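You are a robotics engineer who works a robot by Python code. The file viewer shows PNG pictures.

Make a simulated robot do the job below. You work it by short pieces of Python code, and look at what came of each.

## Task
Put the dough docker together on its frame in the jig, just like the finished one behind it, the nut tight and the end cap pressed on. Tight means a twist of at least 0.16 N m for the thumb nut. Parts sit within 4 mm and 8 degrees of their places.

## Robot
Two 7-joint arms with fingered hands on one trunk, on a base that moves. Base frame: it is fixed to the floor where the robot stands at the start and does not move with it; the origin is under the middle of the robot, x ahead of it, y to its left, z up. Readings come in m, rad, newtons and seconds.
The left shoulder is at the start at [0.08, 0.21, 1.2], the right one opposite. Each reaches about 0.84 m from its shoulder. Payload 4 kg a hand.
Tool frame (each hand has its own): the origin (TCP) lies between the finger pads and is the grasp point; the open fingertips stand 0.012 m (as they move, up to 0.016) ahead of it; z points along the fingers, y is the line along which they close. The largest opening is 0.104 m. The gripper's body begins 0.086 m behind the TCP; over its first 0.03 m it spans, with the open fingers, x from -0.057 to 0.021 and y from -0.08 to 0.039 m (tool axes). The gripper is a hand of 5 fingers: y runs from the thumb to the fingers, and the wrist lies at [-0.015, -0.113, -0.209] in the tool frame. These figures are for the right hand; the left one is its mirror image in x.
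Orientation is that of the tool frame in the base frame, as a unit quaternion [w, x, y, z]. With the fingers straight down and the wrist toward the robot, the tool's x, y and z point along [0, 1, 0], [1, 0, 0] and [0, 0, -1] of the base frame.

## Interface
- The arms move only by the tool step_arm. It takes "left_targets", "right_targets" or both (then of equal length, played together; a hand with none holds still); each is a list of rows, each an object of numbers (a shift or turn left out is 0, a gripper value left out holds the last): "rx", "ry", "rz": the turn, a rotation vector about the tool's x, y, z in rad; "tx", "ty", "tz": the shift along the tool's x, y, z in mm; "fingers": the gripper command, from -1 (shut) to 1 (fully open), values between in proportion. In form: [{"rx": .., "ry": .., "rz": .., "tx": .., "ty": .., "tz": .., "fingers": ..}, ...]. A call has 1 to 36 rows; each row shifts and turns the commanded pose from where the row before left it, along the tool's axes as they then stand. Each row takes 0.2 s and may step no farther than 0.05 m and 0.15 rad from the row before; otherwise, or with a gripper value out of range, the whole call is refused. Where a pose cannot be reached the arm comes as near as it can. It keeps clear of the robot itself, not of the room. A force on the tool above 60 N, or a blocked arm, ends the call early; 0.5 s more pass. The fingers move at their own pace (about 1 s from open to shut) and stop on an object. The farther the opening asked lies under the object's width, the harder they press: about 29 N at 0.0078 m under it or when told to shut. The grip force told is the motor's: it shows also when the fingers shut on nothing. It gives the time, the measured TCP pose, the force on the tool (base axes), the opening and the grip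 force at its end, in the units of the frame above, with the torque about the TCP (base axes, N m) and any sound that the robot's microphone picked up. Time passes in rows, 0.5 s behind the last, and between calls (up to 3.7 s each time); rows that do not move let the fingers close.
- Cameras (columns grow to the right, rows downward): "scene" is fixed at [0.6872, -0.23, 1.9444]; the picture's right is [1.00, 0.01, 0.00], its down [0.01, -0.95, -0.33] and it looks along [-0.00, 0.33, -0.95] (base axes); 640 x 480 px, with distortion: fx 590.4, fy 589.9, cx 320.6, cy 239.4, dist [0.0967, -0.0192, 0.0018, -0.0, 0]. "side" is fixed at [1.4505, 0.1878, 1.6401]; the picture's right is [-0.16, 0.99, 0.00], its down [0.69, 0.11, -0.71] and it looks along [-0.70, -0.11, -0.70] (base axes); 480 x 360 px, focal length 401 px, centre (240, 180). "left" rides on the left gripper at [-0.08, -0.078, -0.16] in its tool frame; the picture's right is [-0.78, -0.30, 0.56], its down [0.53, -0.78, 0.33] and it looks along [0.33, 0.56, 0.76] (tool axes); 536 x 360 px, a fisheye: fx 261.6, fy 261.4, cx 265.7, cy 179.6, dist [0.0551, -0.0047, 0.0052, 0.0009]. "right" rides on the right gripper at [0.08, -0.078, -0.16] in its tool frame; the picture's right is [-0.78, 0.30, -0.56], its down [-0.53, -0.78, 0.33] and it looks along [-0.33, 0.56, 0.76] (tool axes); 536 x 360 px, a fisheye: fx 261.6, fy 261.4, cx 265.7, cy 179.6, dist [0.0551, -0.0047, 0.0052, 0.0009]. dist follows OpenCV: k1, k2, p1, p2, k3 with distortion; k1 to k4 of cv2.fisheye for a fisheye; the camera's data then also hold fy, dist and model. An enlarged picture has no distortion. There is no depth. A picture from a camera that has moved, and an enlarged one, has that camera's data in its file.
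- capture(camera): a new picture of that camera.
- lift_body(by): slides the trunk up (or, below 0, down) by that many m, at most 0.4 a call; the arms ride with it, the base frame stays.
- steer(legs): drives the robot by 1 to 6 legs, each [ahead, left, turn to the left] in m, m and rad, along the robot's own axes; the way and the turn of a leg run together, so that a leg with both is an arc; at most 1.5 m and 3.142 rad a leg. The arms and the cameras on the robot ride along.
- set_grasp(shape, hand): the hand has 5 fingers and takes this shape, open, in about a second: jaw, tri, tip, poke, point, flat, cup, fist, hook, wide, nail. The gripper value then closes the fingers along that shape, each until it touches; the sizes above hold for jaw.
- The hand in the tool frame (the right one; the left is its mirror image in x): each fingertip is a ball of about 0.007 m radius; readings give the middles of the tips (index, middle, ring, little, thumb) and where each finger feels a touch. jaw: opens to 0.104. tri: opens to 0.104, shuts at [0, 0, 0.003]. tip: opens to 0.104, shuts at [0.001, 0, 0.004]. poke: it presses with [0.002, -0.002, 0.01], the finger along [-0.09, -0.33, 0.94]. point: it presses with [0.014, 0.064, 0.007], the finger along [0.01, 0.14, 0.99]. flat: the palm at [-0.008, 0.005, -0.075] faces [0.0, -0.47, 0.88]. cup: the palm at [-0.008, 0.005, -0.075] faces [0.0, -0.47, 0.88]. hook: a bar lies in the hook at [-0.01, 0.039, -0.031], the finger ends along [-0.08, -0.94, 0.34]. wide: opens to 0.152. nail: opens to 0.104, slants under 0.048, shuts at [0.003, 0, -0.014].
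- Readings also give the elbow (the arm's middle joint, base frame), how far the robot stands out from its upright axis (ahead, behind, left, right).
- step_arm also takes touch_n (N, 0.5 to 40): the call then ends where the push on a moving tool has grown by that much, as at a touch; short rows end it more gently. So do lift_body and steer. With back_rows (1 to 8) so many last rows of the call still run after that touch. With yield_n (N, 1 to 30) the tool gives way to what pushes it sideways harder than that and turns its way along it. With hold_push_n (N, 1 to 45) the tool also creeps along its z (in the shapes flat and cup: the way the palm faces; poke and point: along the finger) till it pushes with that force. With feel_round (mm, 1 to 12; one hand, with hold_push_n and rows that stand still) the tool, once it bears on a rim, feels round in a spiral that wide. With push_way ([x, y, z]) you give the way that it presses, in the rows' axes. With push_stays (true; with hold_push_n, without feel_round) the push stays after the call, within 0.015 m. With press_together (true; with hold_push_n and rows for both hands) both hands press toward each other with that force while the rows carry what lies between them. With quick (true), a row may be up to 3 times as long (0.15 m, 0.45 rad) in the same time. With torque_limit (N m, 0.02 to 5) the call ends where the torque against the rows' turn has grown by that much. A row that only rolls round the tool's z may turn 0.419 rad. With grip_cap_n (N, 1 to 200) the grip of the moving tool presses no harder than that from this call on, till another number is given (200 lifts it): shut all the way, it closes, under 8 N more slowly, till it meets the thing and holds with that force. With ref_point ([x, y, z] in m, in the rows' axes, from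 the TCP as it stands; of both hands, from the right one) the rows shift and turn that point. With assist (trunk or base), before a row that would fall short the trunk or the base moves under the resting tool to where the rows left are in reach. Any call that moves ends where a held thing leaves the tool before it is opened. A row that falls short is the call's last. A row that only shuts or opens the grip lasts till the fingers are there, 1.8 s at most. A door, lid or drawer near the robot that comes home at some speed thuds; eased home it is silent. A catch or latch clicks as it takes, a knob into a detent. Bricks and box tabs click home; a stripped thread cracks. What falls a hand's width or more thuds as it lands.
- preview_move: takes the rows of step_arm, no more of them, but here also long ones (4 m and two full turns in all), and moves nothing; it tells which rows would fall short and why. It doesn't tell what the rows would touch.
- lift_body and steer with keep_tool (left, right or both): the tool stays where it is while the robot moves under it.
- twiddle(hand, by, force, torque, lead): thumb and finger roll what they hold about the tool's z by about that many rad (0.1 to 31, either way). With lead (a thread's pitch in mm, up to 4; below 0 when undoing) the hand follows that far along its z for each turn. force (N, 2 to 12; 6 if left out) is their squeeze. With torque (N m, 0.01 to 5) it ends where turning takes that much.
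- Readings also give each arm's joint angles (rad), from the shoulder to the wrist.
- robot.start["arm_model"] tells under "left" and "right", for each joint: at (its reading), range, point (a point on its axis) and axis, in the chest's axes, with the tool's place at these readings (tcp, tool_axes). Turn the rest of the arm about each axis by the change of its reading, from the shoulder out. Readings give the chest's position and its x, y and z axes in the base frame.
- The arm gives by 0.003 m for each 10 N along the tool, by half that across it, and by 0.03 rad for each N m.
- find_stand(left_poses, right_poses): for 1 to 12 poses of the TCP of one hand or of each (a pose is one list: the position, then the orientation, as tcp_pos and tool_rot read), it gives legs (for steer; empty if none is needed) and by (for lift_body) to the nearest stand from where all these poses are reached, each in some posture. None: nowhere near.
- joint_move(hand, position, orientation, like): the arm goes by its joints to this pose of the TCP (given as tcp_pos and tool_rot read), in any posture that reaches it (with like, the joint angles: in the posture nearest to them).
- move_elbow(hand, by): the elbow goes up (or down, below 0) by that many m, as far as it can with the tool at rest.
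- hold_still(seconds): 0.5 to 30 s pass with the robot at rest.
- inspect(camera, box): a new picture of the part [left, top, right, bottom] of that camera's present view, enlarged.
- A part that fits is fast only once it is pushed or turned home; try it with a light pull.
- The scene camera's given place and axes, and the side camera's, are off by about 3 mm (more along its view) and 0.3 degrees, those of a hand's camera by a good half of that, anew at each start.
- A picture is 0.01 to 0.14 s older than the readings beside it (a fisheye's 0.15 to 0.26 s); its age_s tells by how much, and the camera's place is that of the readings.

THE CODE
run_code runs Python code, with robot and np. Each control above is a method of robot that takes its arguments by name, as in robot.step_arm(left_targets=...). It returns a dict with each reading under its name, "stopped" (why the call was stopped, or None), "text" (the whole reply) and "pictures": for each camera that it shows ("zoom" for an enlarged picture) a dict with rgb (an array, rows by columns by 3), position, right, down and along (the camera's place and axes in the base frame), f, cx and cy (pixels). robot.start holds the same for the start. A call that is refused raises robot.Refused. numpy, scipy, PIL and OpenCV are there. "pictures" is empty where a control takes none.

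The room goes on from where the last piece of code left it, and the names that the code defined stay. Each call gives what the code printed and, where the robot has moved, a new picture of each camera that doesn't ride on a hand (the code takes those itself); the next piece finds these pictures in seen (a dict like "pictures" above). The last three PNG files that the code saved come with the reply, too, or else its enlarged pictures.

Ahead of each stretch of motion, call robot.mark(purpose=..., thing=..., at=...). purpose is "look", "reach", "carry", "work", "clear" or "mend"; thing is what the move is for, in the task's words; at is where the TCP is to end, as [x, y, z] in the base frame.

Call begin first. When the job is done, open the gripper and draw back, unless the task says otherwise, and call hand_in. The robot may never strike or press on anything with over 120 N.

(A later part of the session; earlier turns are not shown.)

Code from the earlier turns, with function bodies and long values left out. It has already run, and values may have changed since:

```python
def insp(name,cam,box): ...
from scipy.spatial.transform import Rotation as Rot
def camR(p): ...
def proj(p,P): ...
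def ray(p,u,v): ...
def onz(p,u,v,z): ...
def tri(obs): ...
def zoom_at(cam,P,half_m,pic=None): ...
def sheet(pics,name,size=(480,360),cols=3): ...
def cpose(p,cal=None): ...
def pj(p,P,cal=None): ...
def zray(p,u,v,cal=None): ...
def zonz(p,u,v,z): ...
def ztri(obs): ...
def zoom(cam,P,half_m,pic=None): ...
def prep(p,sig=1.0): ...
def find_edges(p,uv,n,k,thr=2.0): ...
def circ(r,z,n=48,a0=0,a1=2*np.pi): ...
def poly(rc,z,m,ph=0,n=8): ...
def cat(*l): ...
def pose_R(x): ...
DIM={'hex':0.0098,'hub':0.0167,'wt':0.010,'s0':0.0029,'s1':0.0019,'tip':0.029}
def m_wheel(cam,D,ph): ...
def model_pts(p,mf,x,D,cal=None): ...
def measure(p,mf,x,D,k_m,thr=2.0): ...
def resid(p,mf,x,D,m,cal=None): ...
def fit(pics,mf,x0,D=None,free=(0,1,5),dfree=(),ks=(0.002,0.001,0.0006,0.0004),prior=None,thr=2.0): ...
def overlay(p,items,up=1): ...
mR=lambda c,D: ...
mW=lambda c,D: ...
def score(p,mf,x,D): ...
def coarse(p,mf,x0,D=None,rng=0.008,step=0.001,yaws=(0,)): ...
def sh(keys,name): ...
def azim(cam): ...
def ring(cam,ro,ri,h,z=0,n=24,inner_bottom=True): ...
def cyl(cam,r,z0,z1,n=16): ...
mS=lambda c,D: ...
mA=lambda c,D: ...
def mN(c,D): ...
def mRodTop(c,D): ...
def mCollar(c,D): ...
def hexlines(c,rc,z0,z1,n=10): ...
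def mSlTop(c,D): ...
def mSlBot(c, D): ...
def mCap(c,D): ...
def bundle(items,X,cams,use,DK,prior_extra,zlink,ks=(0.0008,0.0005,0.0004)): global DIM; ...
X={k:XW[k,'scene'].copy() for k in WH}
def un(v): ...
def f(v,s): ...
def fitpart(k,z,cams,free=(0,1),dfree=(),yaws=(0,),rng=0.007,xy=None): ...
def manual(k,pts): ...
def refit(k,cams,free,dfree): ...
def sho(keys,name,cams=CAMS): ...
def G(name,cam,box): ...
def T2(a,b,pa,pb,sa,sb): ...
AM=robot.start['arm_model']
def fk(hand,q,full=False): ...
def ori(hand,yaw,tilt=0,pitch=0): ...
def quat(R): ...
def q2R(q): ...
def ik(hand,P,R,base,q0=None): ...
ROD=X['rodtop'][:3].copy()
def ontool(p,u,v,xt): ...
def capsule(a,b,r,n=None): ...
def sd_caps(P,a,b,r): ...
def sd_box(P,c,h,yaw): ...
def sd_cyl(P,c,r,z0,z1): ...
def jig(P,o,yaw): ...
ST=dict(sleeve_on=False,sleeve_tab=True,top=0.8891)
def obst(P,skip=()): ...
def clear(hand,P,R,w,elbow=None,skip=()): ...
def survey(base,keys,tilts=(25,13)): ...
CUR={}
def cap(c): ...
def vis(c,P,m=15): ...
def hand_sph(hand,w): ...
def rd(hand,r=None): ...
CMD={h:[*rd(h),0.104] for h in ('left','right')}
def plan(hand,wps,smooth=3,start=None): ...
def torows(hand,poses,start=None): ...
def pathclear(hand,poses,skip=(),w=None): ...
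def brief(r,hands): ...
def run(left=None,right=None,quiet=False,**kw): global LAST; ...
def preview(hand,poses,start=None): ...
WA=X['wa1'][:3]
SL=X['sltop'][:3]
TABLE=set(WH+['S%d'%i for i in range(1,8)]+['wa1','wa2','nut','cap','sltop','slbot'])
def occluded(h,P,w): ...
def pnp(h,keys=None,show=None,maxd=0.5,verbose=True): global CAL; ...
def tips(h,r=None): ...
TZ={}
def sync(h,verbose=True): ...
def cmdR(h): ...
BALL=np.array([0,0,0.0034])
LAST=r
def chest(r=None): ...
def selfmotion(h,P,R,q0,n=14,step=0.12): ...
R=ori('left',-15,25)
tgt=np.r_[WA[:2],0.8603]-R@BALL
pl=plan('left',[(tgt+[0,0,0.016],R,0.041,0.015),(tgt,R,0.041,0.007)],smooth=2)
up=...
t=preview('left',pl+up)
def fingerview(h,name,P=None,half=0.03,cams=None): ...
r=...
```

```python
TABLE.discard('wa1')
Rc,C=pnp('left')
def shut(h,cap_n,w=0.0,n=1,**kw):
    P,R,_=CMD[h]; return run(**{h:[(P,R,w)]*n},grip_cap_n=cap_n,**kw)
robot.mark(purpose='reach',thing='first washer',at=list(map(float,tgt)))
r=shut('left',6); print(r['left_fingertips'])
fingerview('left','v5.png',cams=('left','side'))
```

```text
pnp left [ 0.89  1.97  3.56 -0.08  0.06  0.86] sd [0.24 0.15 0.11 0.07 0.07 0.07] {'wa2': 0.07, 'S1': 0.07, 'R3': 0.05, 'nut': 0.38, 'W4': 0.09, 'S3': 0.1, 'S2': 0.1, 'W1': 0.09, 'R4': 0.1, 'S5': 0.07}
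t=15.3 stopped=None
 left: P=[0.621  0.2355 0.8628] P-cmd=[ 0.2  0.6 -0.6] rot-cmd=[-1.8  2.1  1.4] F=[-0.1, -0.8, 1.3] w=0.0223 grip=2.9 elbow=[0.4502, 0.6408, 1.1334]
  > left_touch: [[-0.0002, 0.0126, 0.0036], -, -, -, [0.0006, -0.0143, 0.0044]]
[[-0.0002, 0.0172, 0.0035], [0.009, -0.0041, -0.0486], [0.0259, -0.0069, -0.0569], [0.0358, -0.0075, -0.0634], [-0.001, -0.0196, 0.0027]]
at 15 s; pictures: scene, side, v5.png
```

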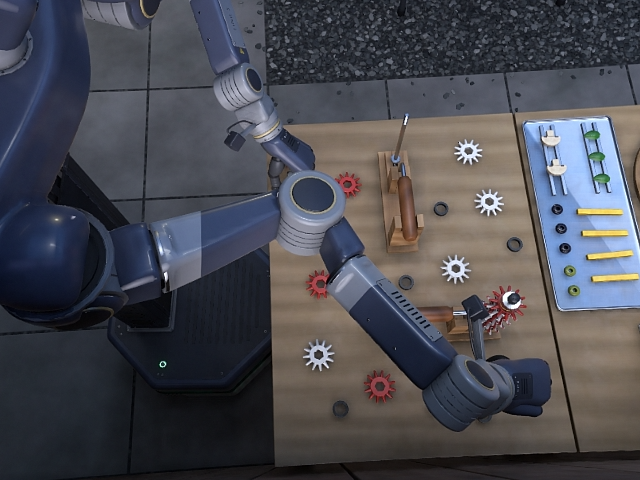

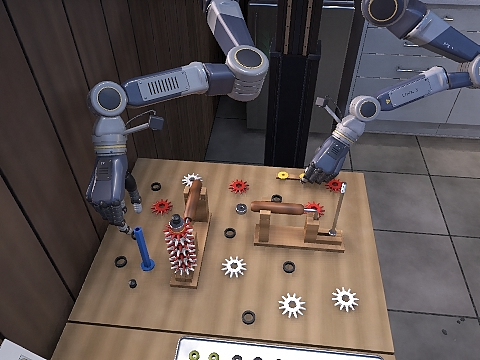

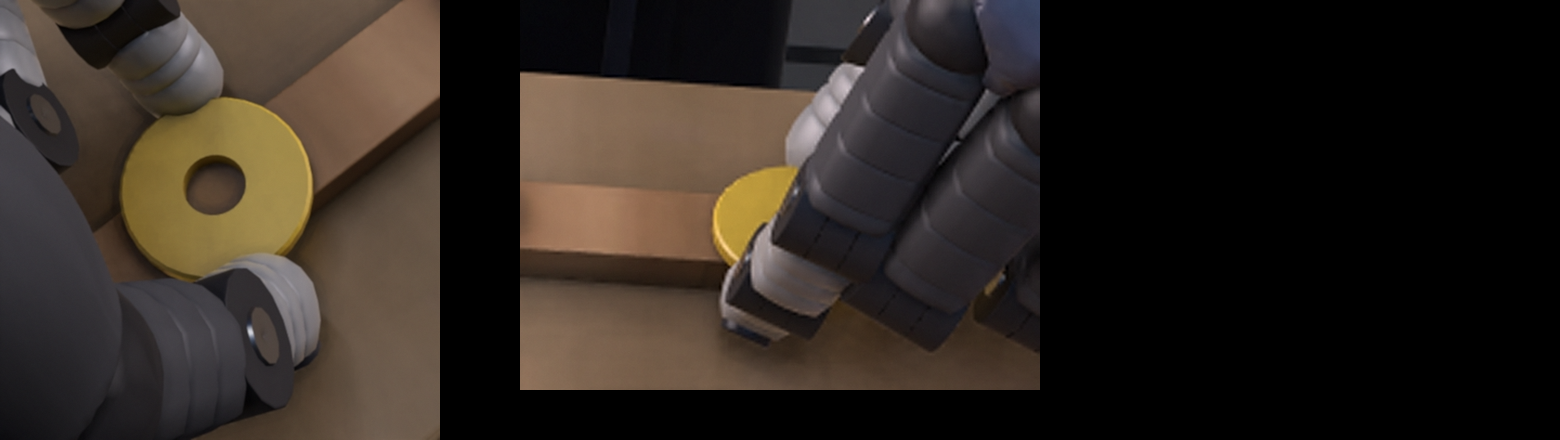

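```python
R=ori('left',-10,25); P=CMD['left'][0]
hov=ROD+[0,0,0.010]-R@np.array([0,-0.001,0.004])
pl=plan('left',[(P+[0.001,0,0.02],None,0.0,0.010),(np.array([0.73,0.29,1.06]),R,0,0.035),(hov+[-0.025,0,0.022],R,0,0.03),(hov+[0,0,0.008],R,0,0.015),(hov,R,0,0.008)])
t=preview('left',pl); print(len(pl),t[:100],pathclear('left',pl,w=0.028))
robot.mark(purpose='carry',thing='first washer',at=list(map(float,hov)))
r=run(left=pl)
Rc,C=pnp('left')
fingerview('left','v6.png',P=ROD+[0,0,0.005],half=0.028)
```

```text
16 every row is in reach
left fingertips at the last pose, as now bent (base frame): [[0.849, 0.302, 1. (np.float64(9.2), 'rod', 15, 16)
t=19.5 stopped=None
 left: P=[0.8333 0.3067 1.067 ] P-cmd=[0.8 0.3 0.1] rot-cmd=[ 0.9 -6.5  1.9] F=[-0.2, -0.3, 0.2] w=0.0231 grip=3.5 elbow=[0.5258, 0.6461, 1.2285]
  > left_touch: [[0.0003, 0.0134, 0.0041], -, -, -, [-0.0022, -0.0134, 0.0032]]
 pnp left [0.47 0.61 3.34 0.14 0.91 0.32] sd [0.53 0.34 0.31 0.15 0.26 0.08] {'R2': 0.03, 'S1': 0.04, 'S2': 0.04, 'nut': 0.24, 'R3': 0.07, 'S3': 0.06, 'W2': 0.08, 'W3': 0.08}
at 19 s; pictures: scene, side, v6.png
```

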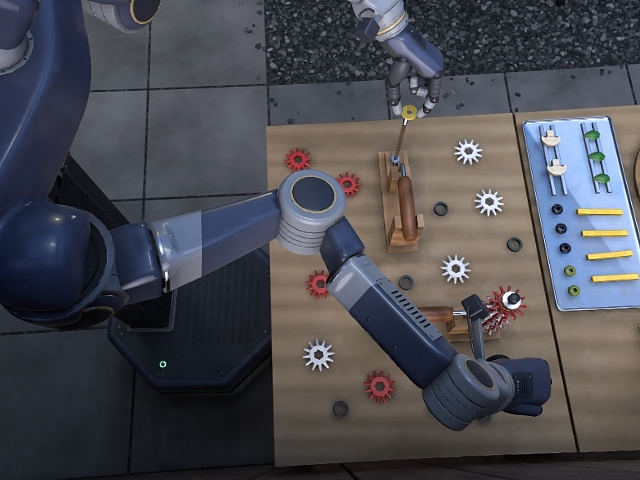

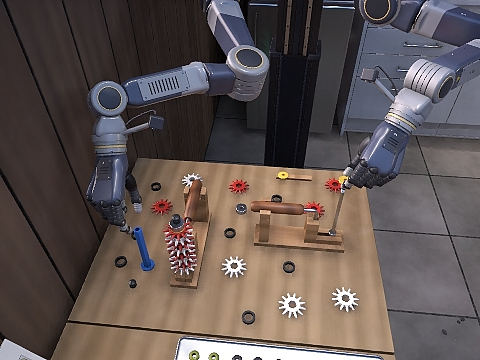

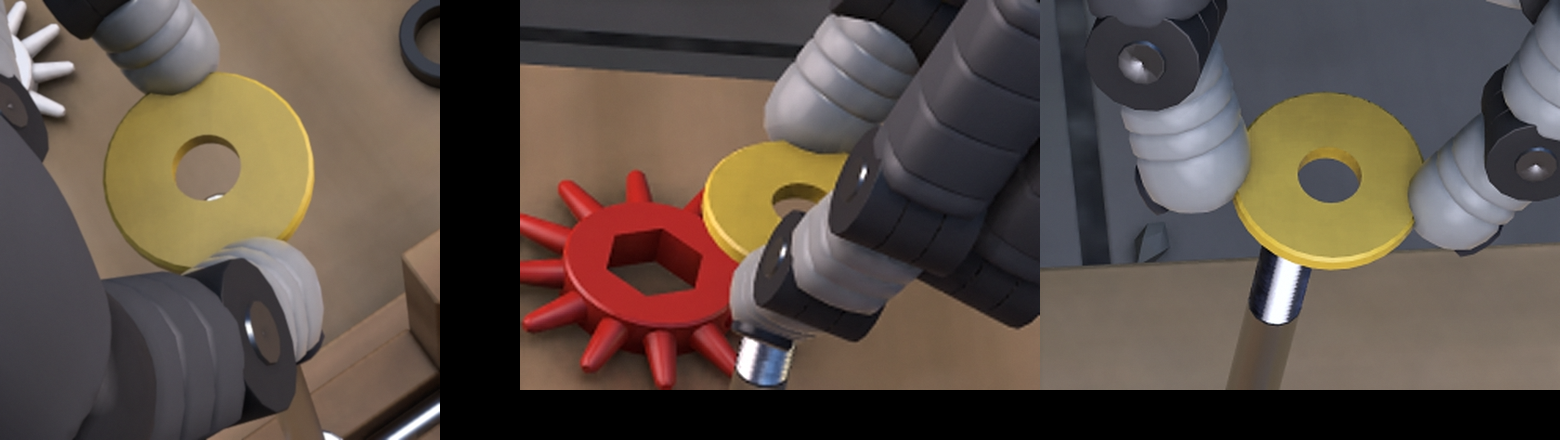

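```python
def locate(mf,x0,cams,h=None,half=0.028,free=(0,1,2,3,4),rng=0.006,yaws=(0,),name=None,extra=(),D=None,ks=(0.0012,0.0008,0.0005,0.0004),tiltprior=3.0,zsig=None):
    x0=np.array(x0,float); zs=[]
    for c in cams:
        z=zoom(c,x0[:3],half,CUR[c] if c in ('left','right') else None)
        if z is not None: zs.append(z)
    xs=[coarse(z,mf,x0,D,rng=rng,step=0.0005,yaws=yaws) for z in zs[:2]]
    x=xs[0].copy()
    if len(xs)>1:
        P,res=ztri([(z,*pj(z,y[:3])[0]) for z,y in zip(zs,xs)])
        if res.max()<0.001 and abs(P[2]-x0[2])<0.008: x[:3]=P
        else: print('  coarse disagree',P-x0[:3],res)
    pr=lambda y:np.r_[(y[3:5]-x0[3:5])*tiltprior,0 if zsig is None else (y[2]-x0[2])/zsig*0.1]
    x,D_,q,_=fit(zs,mf,x,D,free=free,ks=ks,prior=pr)
    if name: sheet([overlay(z,[(mf,x,D_),*extra]) for z in zs],name,size=(480,400),cols=3)
    print(' locate',np.round(x[:3],5),'tilt/yaw deg',np.round(np.degrees(x[3:]),1),list(zip([z['cam'] for z in zs],q)))
    return x
COL=X['collar'][:3].copy()
def axis_at(z): return COL+(ROD-COL)*(z-COL[2])/(ROD[2]-COL[2])
x=locate(mA,[*ROD[:2],ROD[2]+0.012,0,0,0],['left','scene','side'],name='v7.png',extra=[(mRodTop,X['rodtop'],DIM)])
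print('offset mm',(x[:3]-ROD)*1000)
P,Rm=rd('left'); print('in tool',Rm.T@(x[:3]-P))
```

```text
locate [0.8342 0.3042 1.0638] tilt/yaw deg [ 0.  -1.9  0. ] [('left', (21, 80, 0.19)), ('scene', (64, 80, 0.048)), ('side', (38, 80, 0.081))]
offset mm [ 3.0114 -0.6893 10.5247]
in tool [-0.0007  0.0013  0.0039]
at 19 s; pictures: v7.png
```

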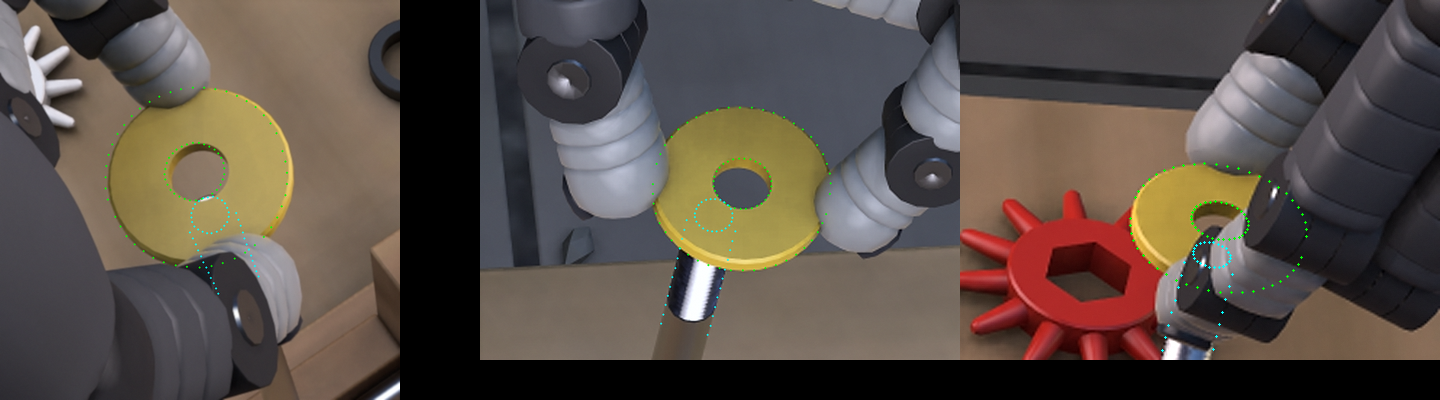

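```python
def rel(h,steps,smooth=2,w=None):
    """steps: (world offset from now, speed[, yaw change deg about vertical at pivot])"""
    P,R,w0=CMD[h]; return plan(h,[(P+np.array(d),R,w0 if w is None else w,v) for d,v in steps],smooth=smooth)
d=ROD-x[:3]
pl=rel('left',[([d[0],d[1],-0.004],0.003),([d[0],d[1],-0.018],0.005)])
robot.mark(purpose='carry',thing='first washer',at=[0.8315,0.306,0.90])
r=run(left=pl,touch_n=3)
cap('left')
x=locate(mA,[*ROD[:2],x[2]-0.018,0,0,0],['scene','side','left'],name='v8.png',rng=0.003)
print('offset mm',(x[:3]-axis_at(x[2]))*1000)
```

```text
t=21.2 stopped=None
 left: P=[0.8304 0.3079 1.0471] P-cmd=[ 0.9  0.8 -1.8] rot-cmd=[-0.5 -2.5 -0.5] F=[-1.0, 0.2, -0.7] w=0.0231 grip=3.2 elbow=[0.5196, 0.6441, 1.2172]
  > left_touch: [[-0.0009, 0.0132, 0.0037], -, -, -, [-0.0014, -0.0135, 0.0031]]
 locate [0.831  0.3054 1.0455] tilt/yaw deg [-1.1 -2.1  0. ] [('scene', (57, 80, 0.075)), ('side', (31, 80, 0.107)), ('left', (39, 80, 0.122))]
offset mm [-0.2114  0.4574  0.    ]
at 21 s; pictures: scene, side, v8.png
```

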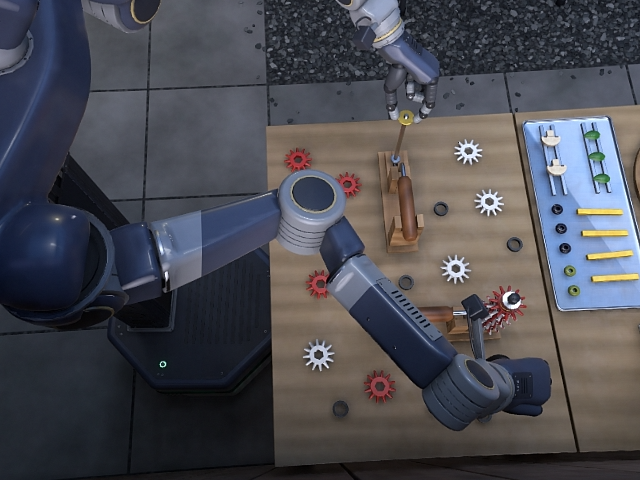

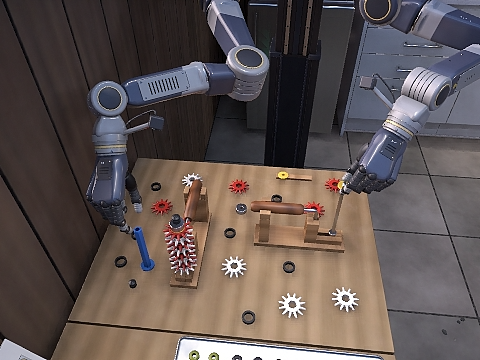

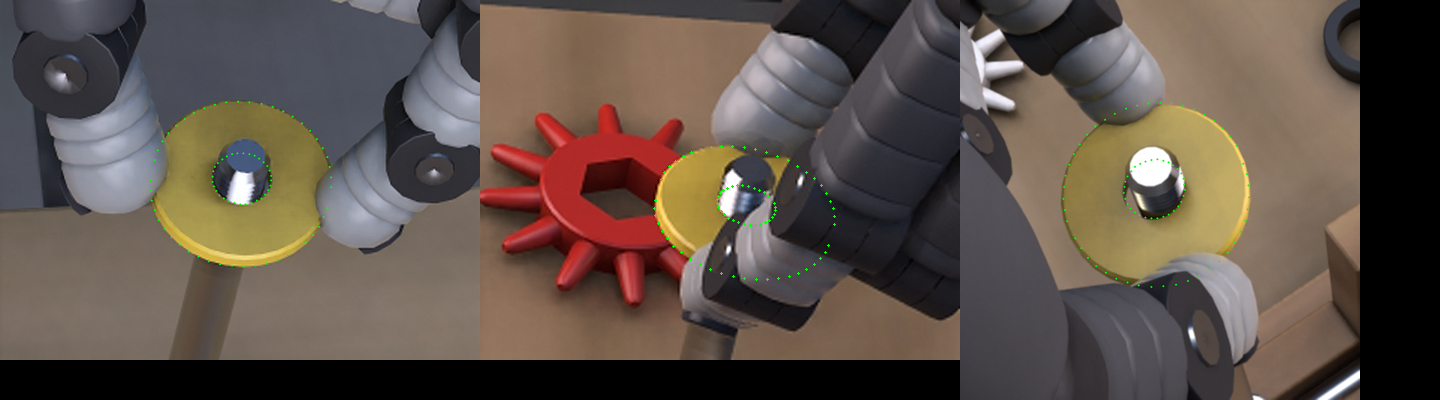

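```python
zrel=COL[2]+0.003+0.005
d=axis_at(zrel)-x[:3]
pl=rel('left',[(d*0.93,0.02),(d,0.008)],smooth=3)
print(len(pl),pathclear('left',pl,w=0.028),preview('left',pl)[:60])
r=run(left=pl)
cap('left')
x=locate(mA,[*COL[:2],zrel,0,0,0],['scene','side','left'],name='v9.png',rng=0.003)
print('offset mm',(x[:3]-axis_at(x[2]))*1000)
```

```text
11 (np.float64(5.5), 'jig', 10, 11) every row is in reach
left fingertips at the last pose, as n
t=23.6 stopped=None
 left: P=[0.8312 0.3073 0.8986] P-cmd=[ 1.6  0.  -1.8] rot-cmd=[-0.5 -2.5 -0.5] F=[0.4, 0.0, -0.7] w=0.0231 grip=3.2 elbow=[0.5104, 0.6222, 1.1387]
  > left_touch: [[-0.0002, 0.0133, 0.0037], -, -, -, [-0.0007, -0.0126, 0.0025]]
 locate [0.8314 0.3054 0.8978] tilt/yaw deg [-0.4 -0.2  0. ] [('scene', (47, 80, 0.069)), ('side', (38, 80, 0.056)), ('left', (19, 80, 0.189))]
offset mm [ 0.2441 -0.1993  0.    ]
at 24 s; pictures: scene, side, v9.png
```

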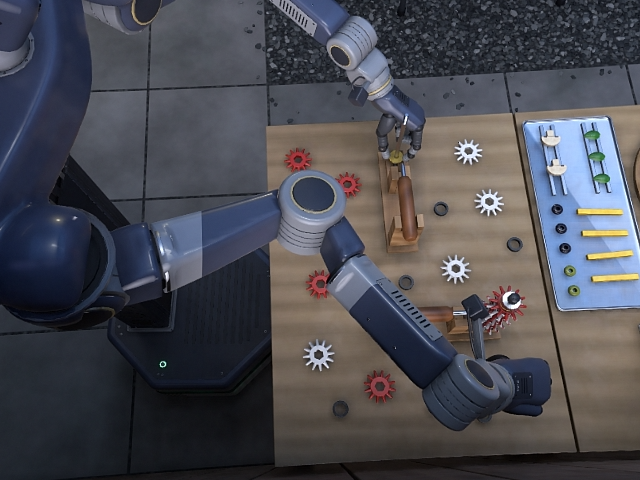

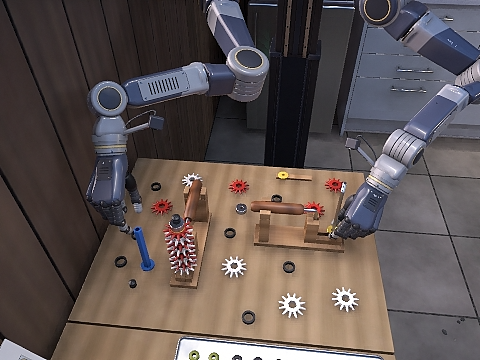

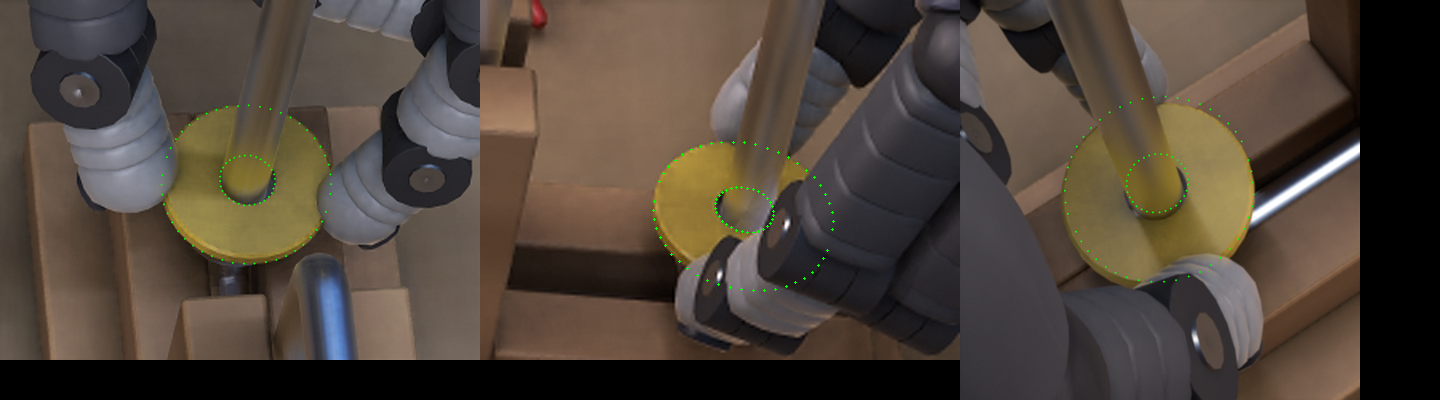

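```python
P,R,_=CMD['left']
side=np.array([0.17,0.98,0])
pl=[(P,R,0.044)]*2+plan('left',[(P+side*0.035+[0,0,0.012],R,0.05,0.02),(np.array([0.86,0.43,0.96]),ori('left',-5,25),0.074,0.03)],start=[P,R,0.044])
print(len(pl),pathclear('left',pl))
robot.mark(purpose='clear',thing='first washer',at=[0.86,0.43,0.96])
r=run(left=pl)
CMD['right'][0]=rd('right')[0]
R=ori('right',-1.4,12); tgt=np.r_[SL[:2],0.9715]-R@BALL
pr=plan('right',[(tgt+[0,0,0.02],R,0.036,0.012),(tgt,R,0.034,0.010)],smooth=2)
robot.mark(purpose='reach',thing='sleeve',at=list(map(float,tgt)))
r=run(right=pr); print(tips('right').mean(0)-np.r_[SL[:2],0.9715])
fingerview('right','v10.png')
```

```text
10 (np.float64(9.0), 'rod', 0, 10)
t=26.7 stopped=None
 left: P=[0.8603 0.4307 0.9589] P-cmd=[ 0.3  0.7 -1.1] rot-cmd=[-4.4  2.2 -1.6] F=[-0.2, -0.2, 0.0] w=0.0739 grip=0.0 elbow=[0.478, 0.6525, 1.1799]
t=28.1 stopped=None
 right: P=[ 0.9658 -0.1096  0.9752] P-cmd=[-0.3  1.3  0.4] rot-cmd=[-1.   4.4 -3.6] F=[-0.9, -0.6, -0.1] w=0.0334 grip=0.0 elbow=[0.6572, 0.0648, 1.168]
[-0.0007  0.0011  0.0005]
at 28 s; pictures: scene, side, v10.png
```

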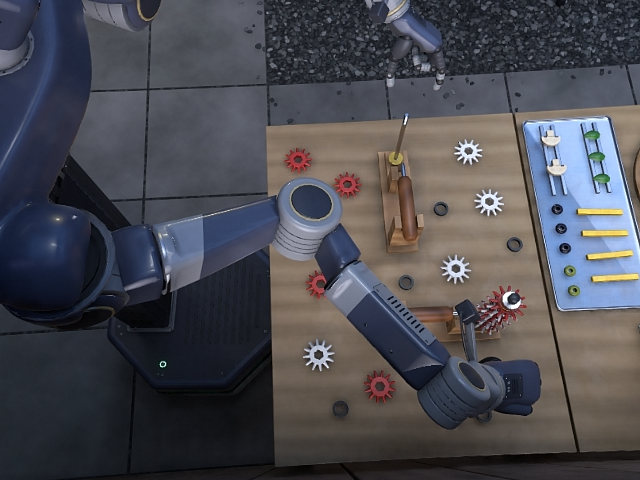

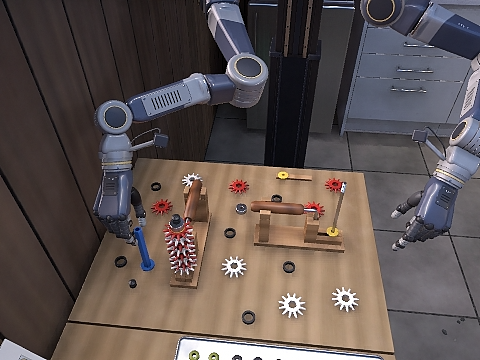

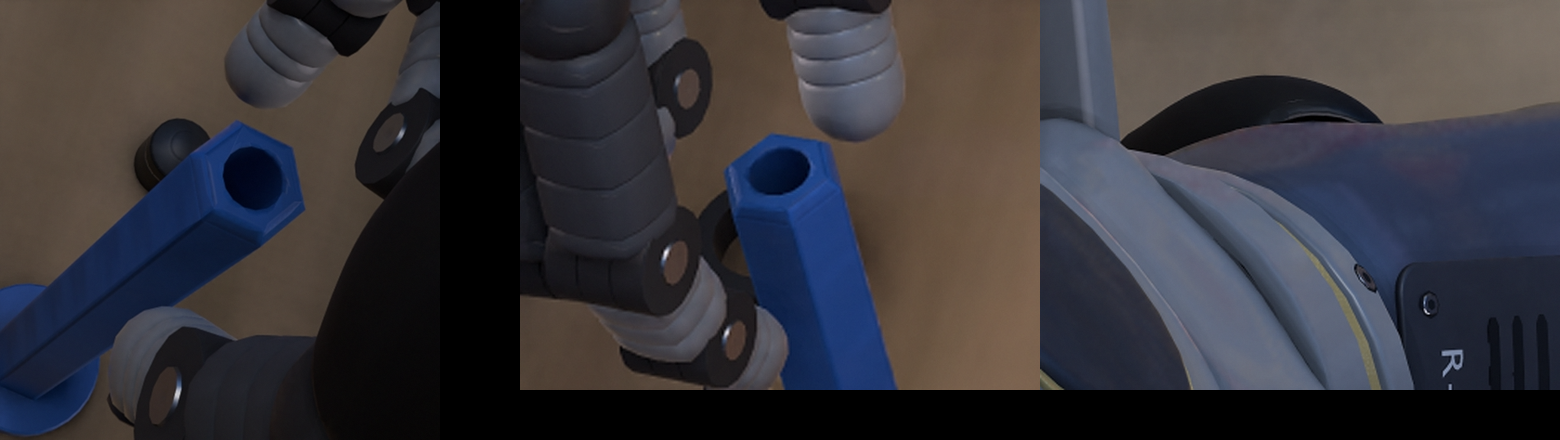

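```python
TABLE-={'sltop','slbot'}
r=shut('right',12); print(r['right_fingertips'])
Rc,C=pnp('right')
SLL=X['sltop'][2]-X['slbot'][2]; print(SLL)
def mSleeve(c,D):   # origin: top of the sleeve
    a=azim(c); L=SLL
    return cat(circ(D['sl_b'],0,32),hexlines(c,D['sl_c'],-0.008,-L+0.012,24),circ(D['fl_r'],-L-D['fl_h'],20,a-1.5,a+1.5),circ(D['fl_r'],-L,8,a+1.6,a+2.3),circ(D['fl_r'],-L,8,a-2.3,a-1.6))
def locate_multi(mf,x0,views,free=(0,1,2,3,4,5),ks=(0.002,0.0012,0.0008,0.0005,0.0004),name=None,extra=()):
    zs=[zoom(c,P,half,CUR[c] if c in ('left','right') else None) for c,P,half in views]; zs=[z for z in zs if z is not None]
    x,D_,q,_=fit(zs,mf,x0,free=free,ks=ks)
    if name: sheet([overlay(z,[(mf,x,D_),*extra]) for z in zs],name,size=(480,400),cols=3)
    print(' locate',np.round(x[:3],5),'tilt/yaw deg',np.round(np.degrees(x[3:]),2),list(zip([z['cam'] for z in zs],q)))
    return x
xs=locate_multi(mSleeve,X['sltop'],[('right',SL-[0,0,0.04],0.05),('side',SL-[0,0,0.03],0.035),('side',SL-[0,0,0.11],0.035)],name='v11.png')
```

```text
t=29.8 stopped=None
 right: P=[ 0.9658 -0.1094  0.9754] P-cmd=[-0.3  1.5  0.6] rot-cmd=[-1.   4.7 -6.4] F=[-0.4, -0.3, 0.2] w=0.0114 grip=12.5 elbow=[0.6572, 0.0648, 1.168]
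  > right_touch: [[0.001, 0.0079, 0.0039], -, -, -, [-0.0005, -0.0088, 0.0039]]
[[0.0016, 0.0109, 0.0037], [-0.0094, -0.0033, -0.0522], [-0.0252, -0.0068, -0.0595], [-0.0357, -0.0062, -0.0666], [-0.0001, -0.0141, 0.0033]]
 pnp right [ 1.44 -4.12 -1.86  0.16  0.95 -2.35] sd [0.47 0.59 0.19 0.17 0.14 0.14] {'S6': 0.03, 'cap': 0.05, 'S3': 0.04, 'W3': 0.05, 'S4': 0.09, 'W2': 0.06}
0.12942793990865353
 locate [ 0.9647 -0.11    0.9847] tilt/yaw deg [ 0.63  0.16 34.21] [('right', (116, 140, 0.052)), ('side', (60, 140, 0.056)), ('side', (79, 140, 0.077))]
at 30 s; pictures: scene, side, v11.png
```

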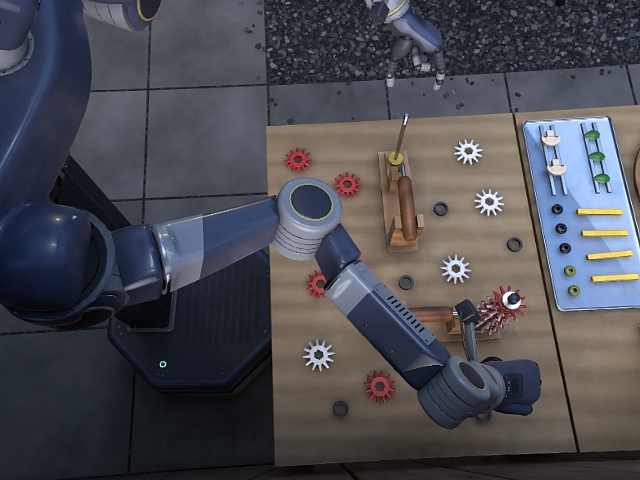

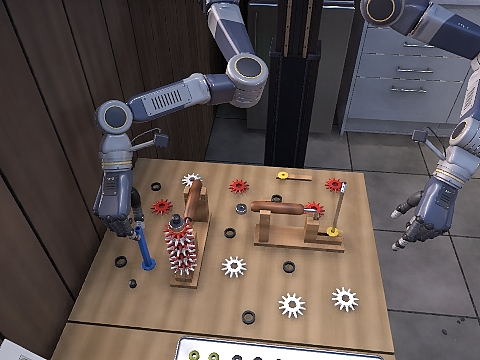

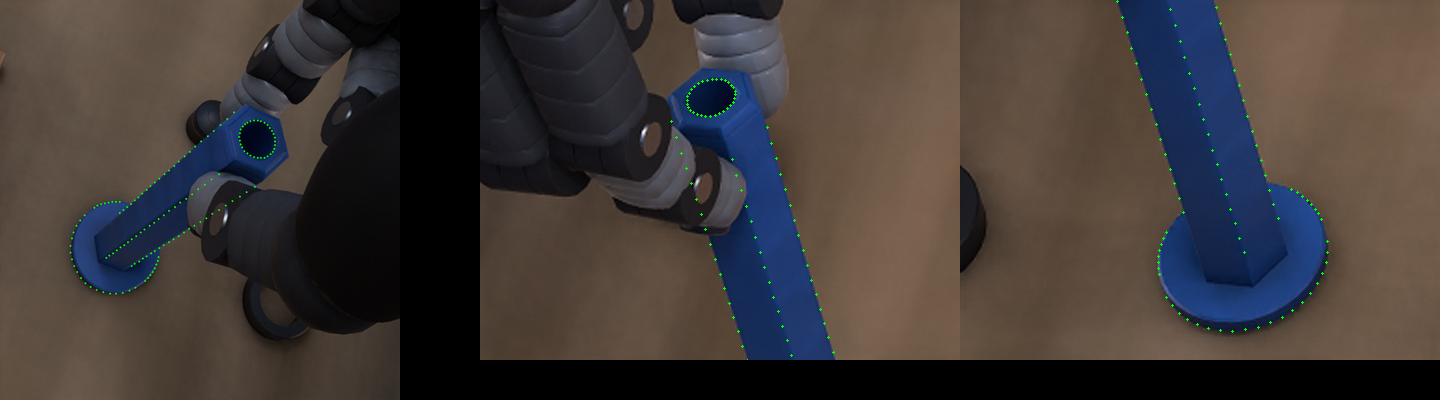

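```python
P,Rm=rd('right'); CMD['right'][0]=P
Rs=pose_R(xs); foot=xs[:3]+Rs@[0,0,-SLL-0.003]; foot_t=Rm.T@(foot-P); ax_t=Rm.T@Rs[:,2]; print(foot_t)
def level(Rc,Rm,ax_t,up=np.array([0,0,1.])):
    a=Rm@ax_t; v=np.cross(a,up); return Rot.from_rotvec(v/np.linalg.norm(v)*np.arcsin(np.linalg.norm(v))).as_matrix()
UP=(ROD-COL)/np.linalg.norm(ROD-COL)
Rz=Rot.from_euler('z',31,degrees=True).as_matrix()
Lv=level(None,Rz@Rm,ax_t,UP); R=Lv@Rz@CMD['right'][1]
hov=ROD+[0,0,0.008]-(Lv@Rz@Rm)@foot_t
pr=plan('right',[(P+[-0.002,0,0.03],None,0,0.012),(np.array([0.905,-0.09,1.165]),None,0,0.03),(np.array([0.86,0.08,1.205]),Rot.from_euler('z',15,degrees=True).as_matrix()@CMD['right'][1],0,0.032),(hov+[0.002,-0.03,0.016],R,0,0.03),(hov+[0,0,0.007],R,0,0.014),(hov,R,0,0.007)])
def heldclear(poses,pts_t,r,skip=()):
    out=[]
    for i,(P,R,w) in enumerate(poses):
        d={k:(v-r).min() for k,v in obst(np.atleast_2d(pts_t)@R.T+P,skip).items()}; k=min(d,key=d.get); out.append((round(d[k]*1000,1),k,i))
    return sorted(out)[:3]
ST['sleeve_tab']=False
print(len(pr),hov,pathclear('right',pr,w=0.016),heldclear(pr,np.linspace(0,1,10)[:,None]*foot_t,0.016,('rod',)),preview('right',pr)[:200])
```

```text
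[-0.0246 -0.0009  0.1207]
26 [0.8319 0.3053 1.1844] (np.float64(44.0), 'wall', 0, 26) [(np.float64(44.8), 'mjig', 1), (np.float64(44.9), 'mjig', 0), (np.float64(46.1), 'mjig', 2)] every row is in reach
right fingertips at the last pose, as now bent (base frame): [[0.84, 0.312, 1.18], [0.838, 0.286, 1.233], [0.844, 0.269, 1.237], [0.85, 0.259, 1.242], [0.819, 0.298, 1.18]]
at 30 s; pictures: scene, side
```

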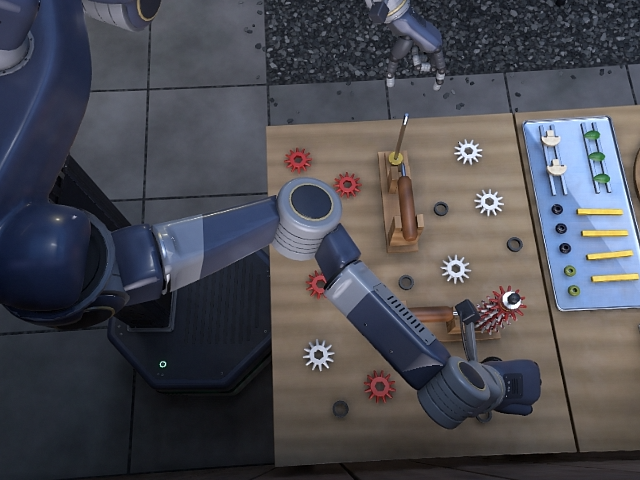

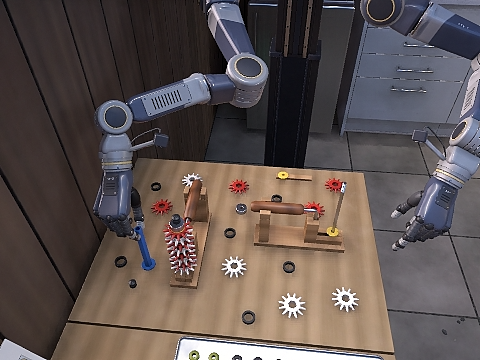

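```python
robot.mark(purpose='carry',thing='sleeve',at=list(map(float,hov)))
r=run(right=pr)
Rc,C=pnp('right'); Rc,C=pnp('left')
P,Rm=rd('right'); ax=Rm@ax_t; top=P+Rm@foot_t+ax*(SLL+0.003)
x0=np.r_[top,-ax[1],ax[0],xs[5]+np.radians(31)]
views=[('right',top-[0,0,0.06],0.06),('side',top-[0,0,0.03],0.035),('side',top-[0,0,0.125],0.035),('left',top-[0,0,0.125],0.035),('scene',top-[0,0,0.125],0.035)]
xs=locate_multi(mSleeve,x0,views,name='v12.png',ks=(0.003,0.002,0.0012,0.0008,0.0005,0.0004),extra=[(mRodTop,X['rodtop'],DIM)])
foot=xs[:3]+pose_R(xs)@[0,0,-SLL-0.003]; print('foot-rod',(foot-ROD)*1000,'top-axis',(xs[:3]-axis_at(xs[2]))*1000)
```

```text
t=36.0 stopped=None
 right: P=[0.8309 0.3048 1.1839] P-cmd=[-1.  -0.5 -0.5] rot-cmd=[5.6 1.2 0.3] F=[-0.2, 0.9, -0.1] w=0.0104 grip=11.9 elbow=[0.4949, 0.2383, 1.2424]
  > right_touch: [[0.0016, 0.0073, 0.0047], -, -, -, [-0.0004, -0.0098, 0.0022]]
 pnp right [ 2.34  0.17 -1.41 -0.07  0.8  -0.78] sd [2.62 2.52 1.93 1.42 1.43 1.47] {'R2': 0.05}
 pnp left [ 1.4  -1.33  4.05 -0.41 -0.43  2.12] sd [0.35 0.46 0.21 0.17 0.15 0.09] {'R2': 0.07, 'W1': 0.07, 'S2': 0.04, 'W2': 0.09, 'W3': 0.08, 'S4': 0.11}
 locate [0.8314 0.3045 1.1891] tilt/yaw deg [-1.19  1.81 49.3 ] [('right', (49, 140, 0.126)), ('side', (25, 140, 0.079)), ('side', (28, 140, 0.067)), ('left', (59, 140, 0.032)), ('scene', (27, 140, 0.116))]
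foot-rod [-3.9801 -3.16    3.5551] top-axis [0.1617 0.1733 0.    ]
at 36 s; pictures: scene, side, v12.png
```

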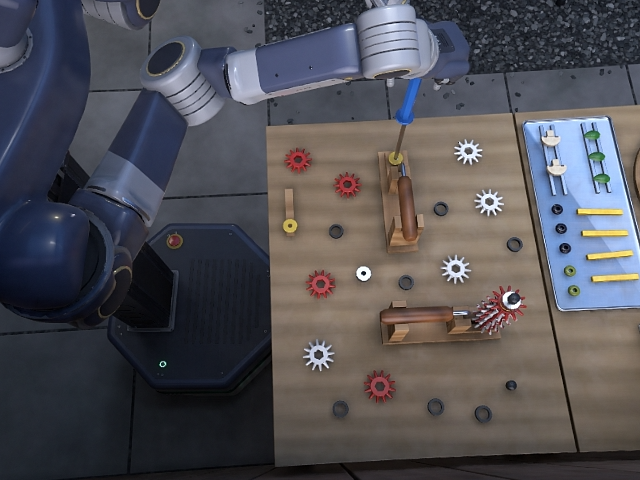

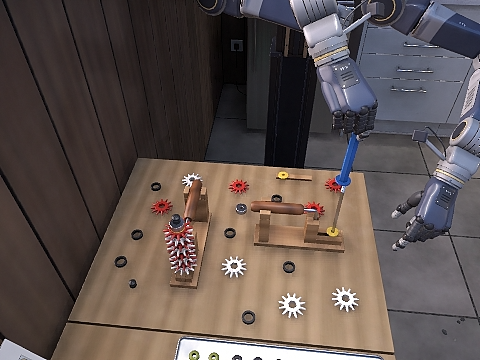

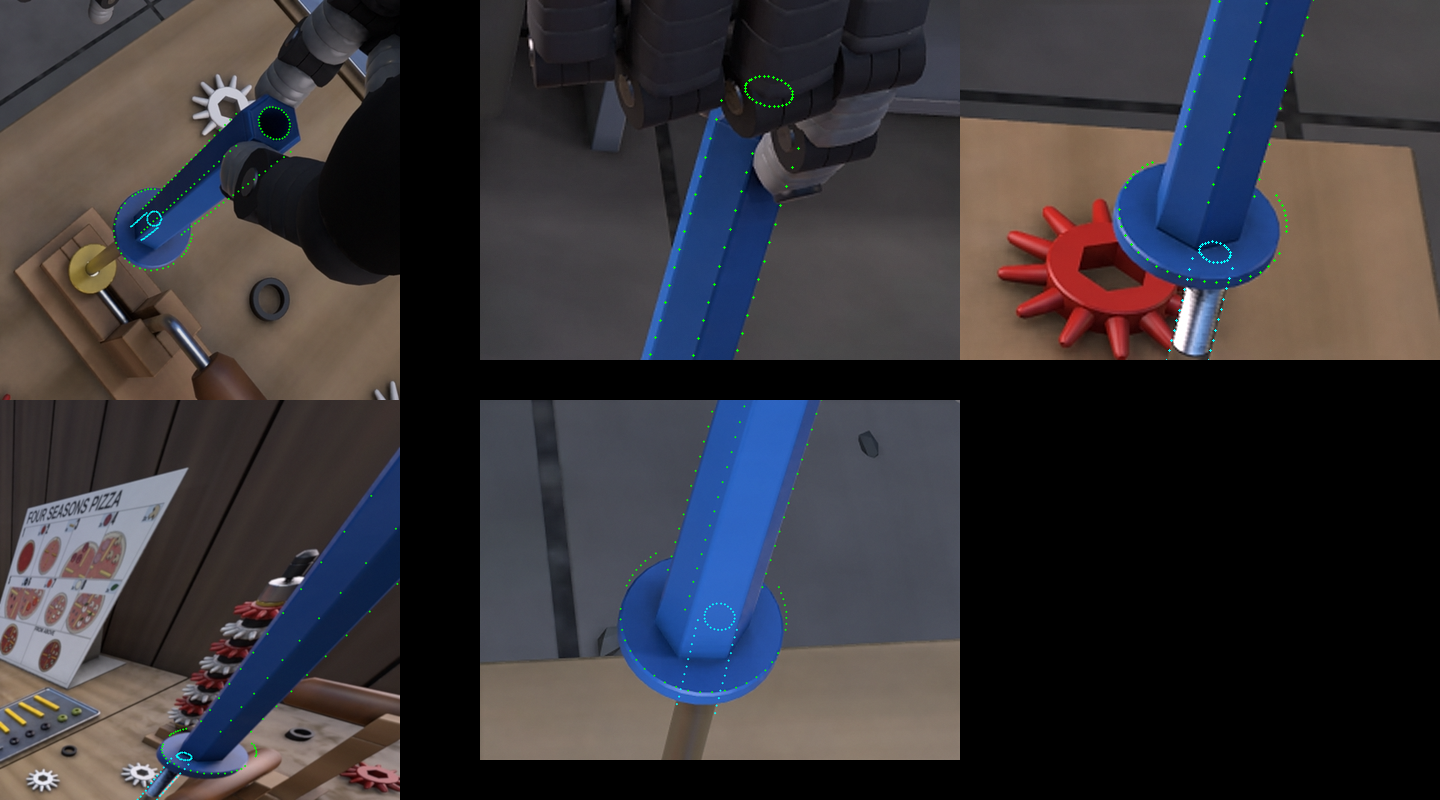

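```python
def mFl(c,D):
    a=azim(c); return cat(circ(D['fl_r'],-D['fl_h'],24,a-1.5,a+1.5),circ(D['fl_r'],0,10,a+1.6,a+2.4),circ(D['fl_r'],0,10,a-2.4,a-1.6))
xf=locate(mFl,[*(foot+[0,0,0.003]),0,0,0],['scene','side','left','right'],free=(0,1,2),half=0.03,ks=(0.002,0.0012,0.0008,0.0005))
best=None
for yw in (40,50,60,70,80):
    ax=(xs[:3]-xf[:3]); ax/=np.linalg.norm(ax); x0=np.r_[xf[:3]+ax*SLL,-ax[1],ax[0],np.radians(yw)]
    zs=zs if yw!=40 else [zoom(c,P,half,CUR[c] if c in ('left','right') else None) for c,P,half in views]
    x,_,q,_=fit(zs,mSleeve,x0,free=range(6),ks=(0.0012,0.0008,0.0005,0.0004)); s=sum(a[0] for a in q)
    if best is None or s>best[0]: best=(s,x,q)
xs=best[1]; print(best[2],xs[:3],np.degrees(xs[3:]))
foot=xs[:3]+pose_R(xs)@[0,0,-SLL-0.003]; print('foot-rod',(foot-ROD)*1000,'flange fit',(xf[:3]-ROD)*1000,'top-axis',(xs[:3]-axis_at(xs[2]))*1000)
sheet([overlay(z,[(mSleeve,xs,DIM),(mRodTop,X['rodtop'],DIM)]) for z in zs],'v13.png',size=(480,400),cols=3)
print(LAST['right_fingertips'])
```

```text
locate [0.8269 0.3008 1.0571] tilt/yaw deg [0. 0. 0.] [('scene', (40, 44, 0.065)), ('side', (32, 44, 0.071)), ('left', (9, 44, 0.186)), ('right', (1, 44, 0.165))]
[(16, 140, 0.2), (32, 140, 0.089), (49, 140, 0.09), (28, 140, 0.027), (75, 140, 0.042)] [0.8311 0.3035 1.1867] [-1.2344  1.8244 56.1568]
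foot-rod [-4.2969 -4.2792  1.1094] flange fit [-4.2447 -4.0445  3.8542] top-axis [-0.1153 -0.8478  0.    ]
[[0.0016, 0.0109, 0.0037], [-0.0084, -0.0018, -0.0591], [-0.0259, -0.0046, -0.0651], [-0.0376, -0.0046, -0.0698], [0.0013, -0.0141, 0.0035]]
at 36 s; pictures: v13.png
```

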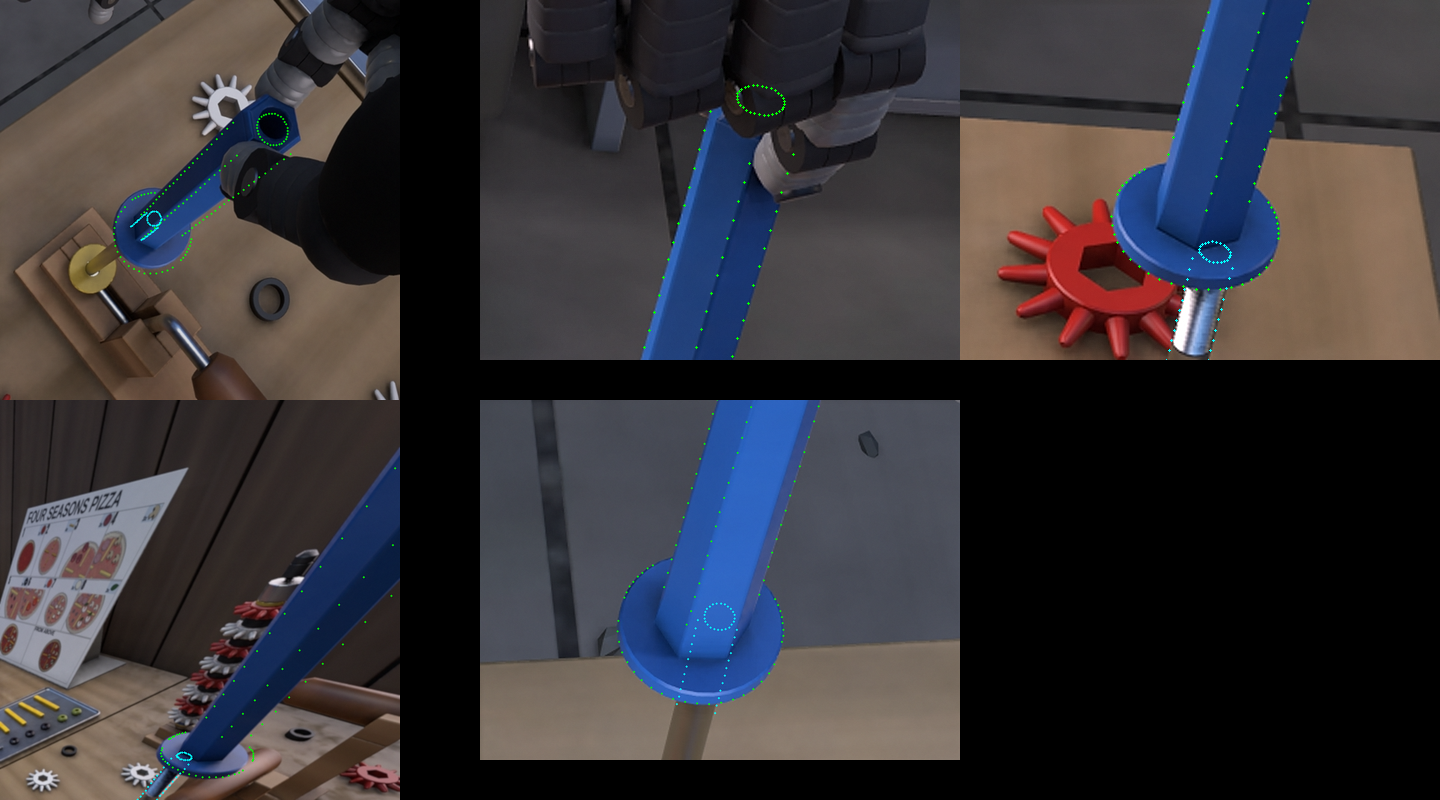

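```python
x,_,q,_=fit([z for z in zs if z['cam'] in ('scene','side')],mSleeve,xs,free=range(6),ks=(0.0008,0.0005,0.0004)); print(q,x[:3],np.degrees(x[3:])); xs=x
def movepart(h,xp,pt_local,target,up=None,dyaw=0,Rnow=None):
    """commanded pose that brings the held part's point to target, its axis to up"""
    Rp=pose_R(xp); pt=xp[:3]+Rp@np.array(pt_local,float); A=np.eye(3)
    if up is not None:
        v=np.cross(Rp[:,2],up); n=np.linalg.norm(v); A=Rot.from_rotvec(v/max(n,1e-9)*np.arcsin(n)).as_matrix()
    A=Rot.from_euler('z',dyaw).as_matrix()@A
    Pm=rd(h)[0]; Pn=np.array(target)+A@(Pm-pt)
    return CMD[h][0]+(Pn-Pm),A@CMD[h][1]
Pn,Rn=movepart('right',xs,[0,0,-SLL-0.003],ROD+[0,0,0.003],UP); print((Pn-CMD['right'][0])*1000)
top_t0=rd('right')[1].T@(xs[:3]-rd('right')[0])
P,R,_=CMD['right']
r=run(right=[(P+[0,0,0.002],R,0),((P+Pn)/2+[0,0,0.001],Rot.from_matrix([R,Rn]).mean().as_matrix(),0),(Pn,Rn,0)])
cap('right')
top=ROD+UP*(0.003+SLL+0.003)
views=[('side',top-[0,0,0.03],0.035),('side',top-[0,0,0.125],0.035),('scene',top-[0,0,0.115],0.035)]
xs=locate_multi(mSleeve,np.r_[top,-UP[1],UP[0],xs[5]],views,name='v14.png',extra=[(mRodTop,X['rodtop'],DIM)])
foot=xs[:3]+pose_R(xs)@[0,0,-SLL-0.003]; print('foot-rod',(foot-ROD)*1000,'top-axis',(xs[:3]-axis_at(xs[2]))*1000)
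print('top in tool',top_t0,rd('right')[1].T@(xs[:3]-rd('right')[0]))
```

```text
[(33, 140, 0.077), (46, 140, 0.083), (75, 140, 0.039)] [0.8311 0.3035 1.1867] [-1.2363  1.8195 56.1824]
[0.2138 0.928  1.9971]
t=36.9 stopped=None
 right: P=[0.8325 0.3058 1.1857] P-cmd=[ 0.3 -0.4 -0.7] rot-cmd=[-1.5  1.   0.1] F=[0.1, 0.7, 0.2] w=0.0103 grip=12.2 elbow=[0.4917, 0.2421, 1.238]
  > right_touch: [[0.0014, 0.0076, 0.0036], -, -, -, [0.0004, -0.0084, 0.0021]]
 locate [0.8319 0.3039 1.1878] tilt/yaw deg [-0.11 -0.21 58.68] [('side', (34, 140, 0.092)), ('side', (56, 140, 0.069)), ('scene', (80, 140, 0.04))]
foot-rod [ 1.2072 -1.2073  2.1167] top-axis [ 0.6893 -0.3653  0.    ]
top in tool [-0.0007 -0.0005 -0.003 ] [-0.0009 -0.0013 -0.0024]
at 37 s; pictures: scene, side, v14.png
```

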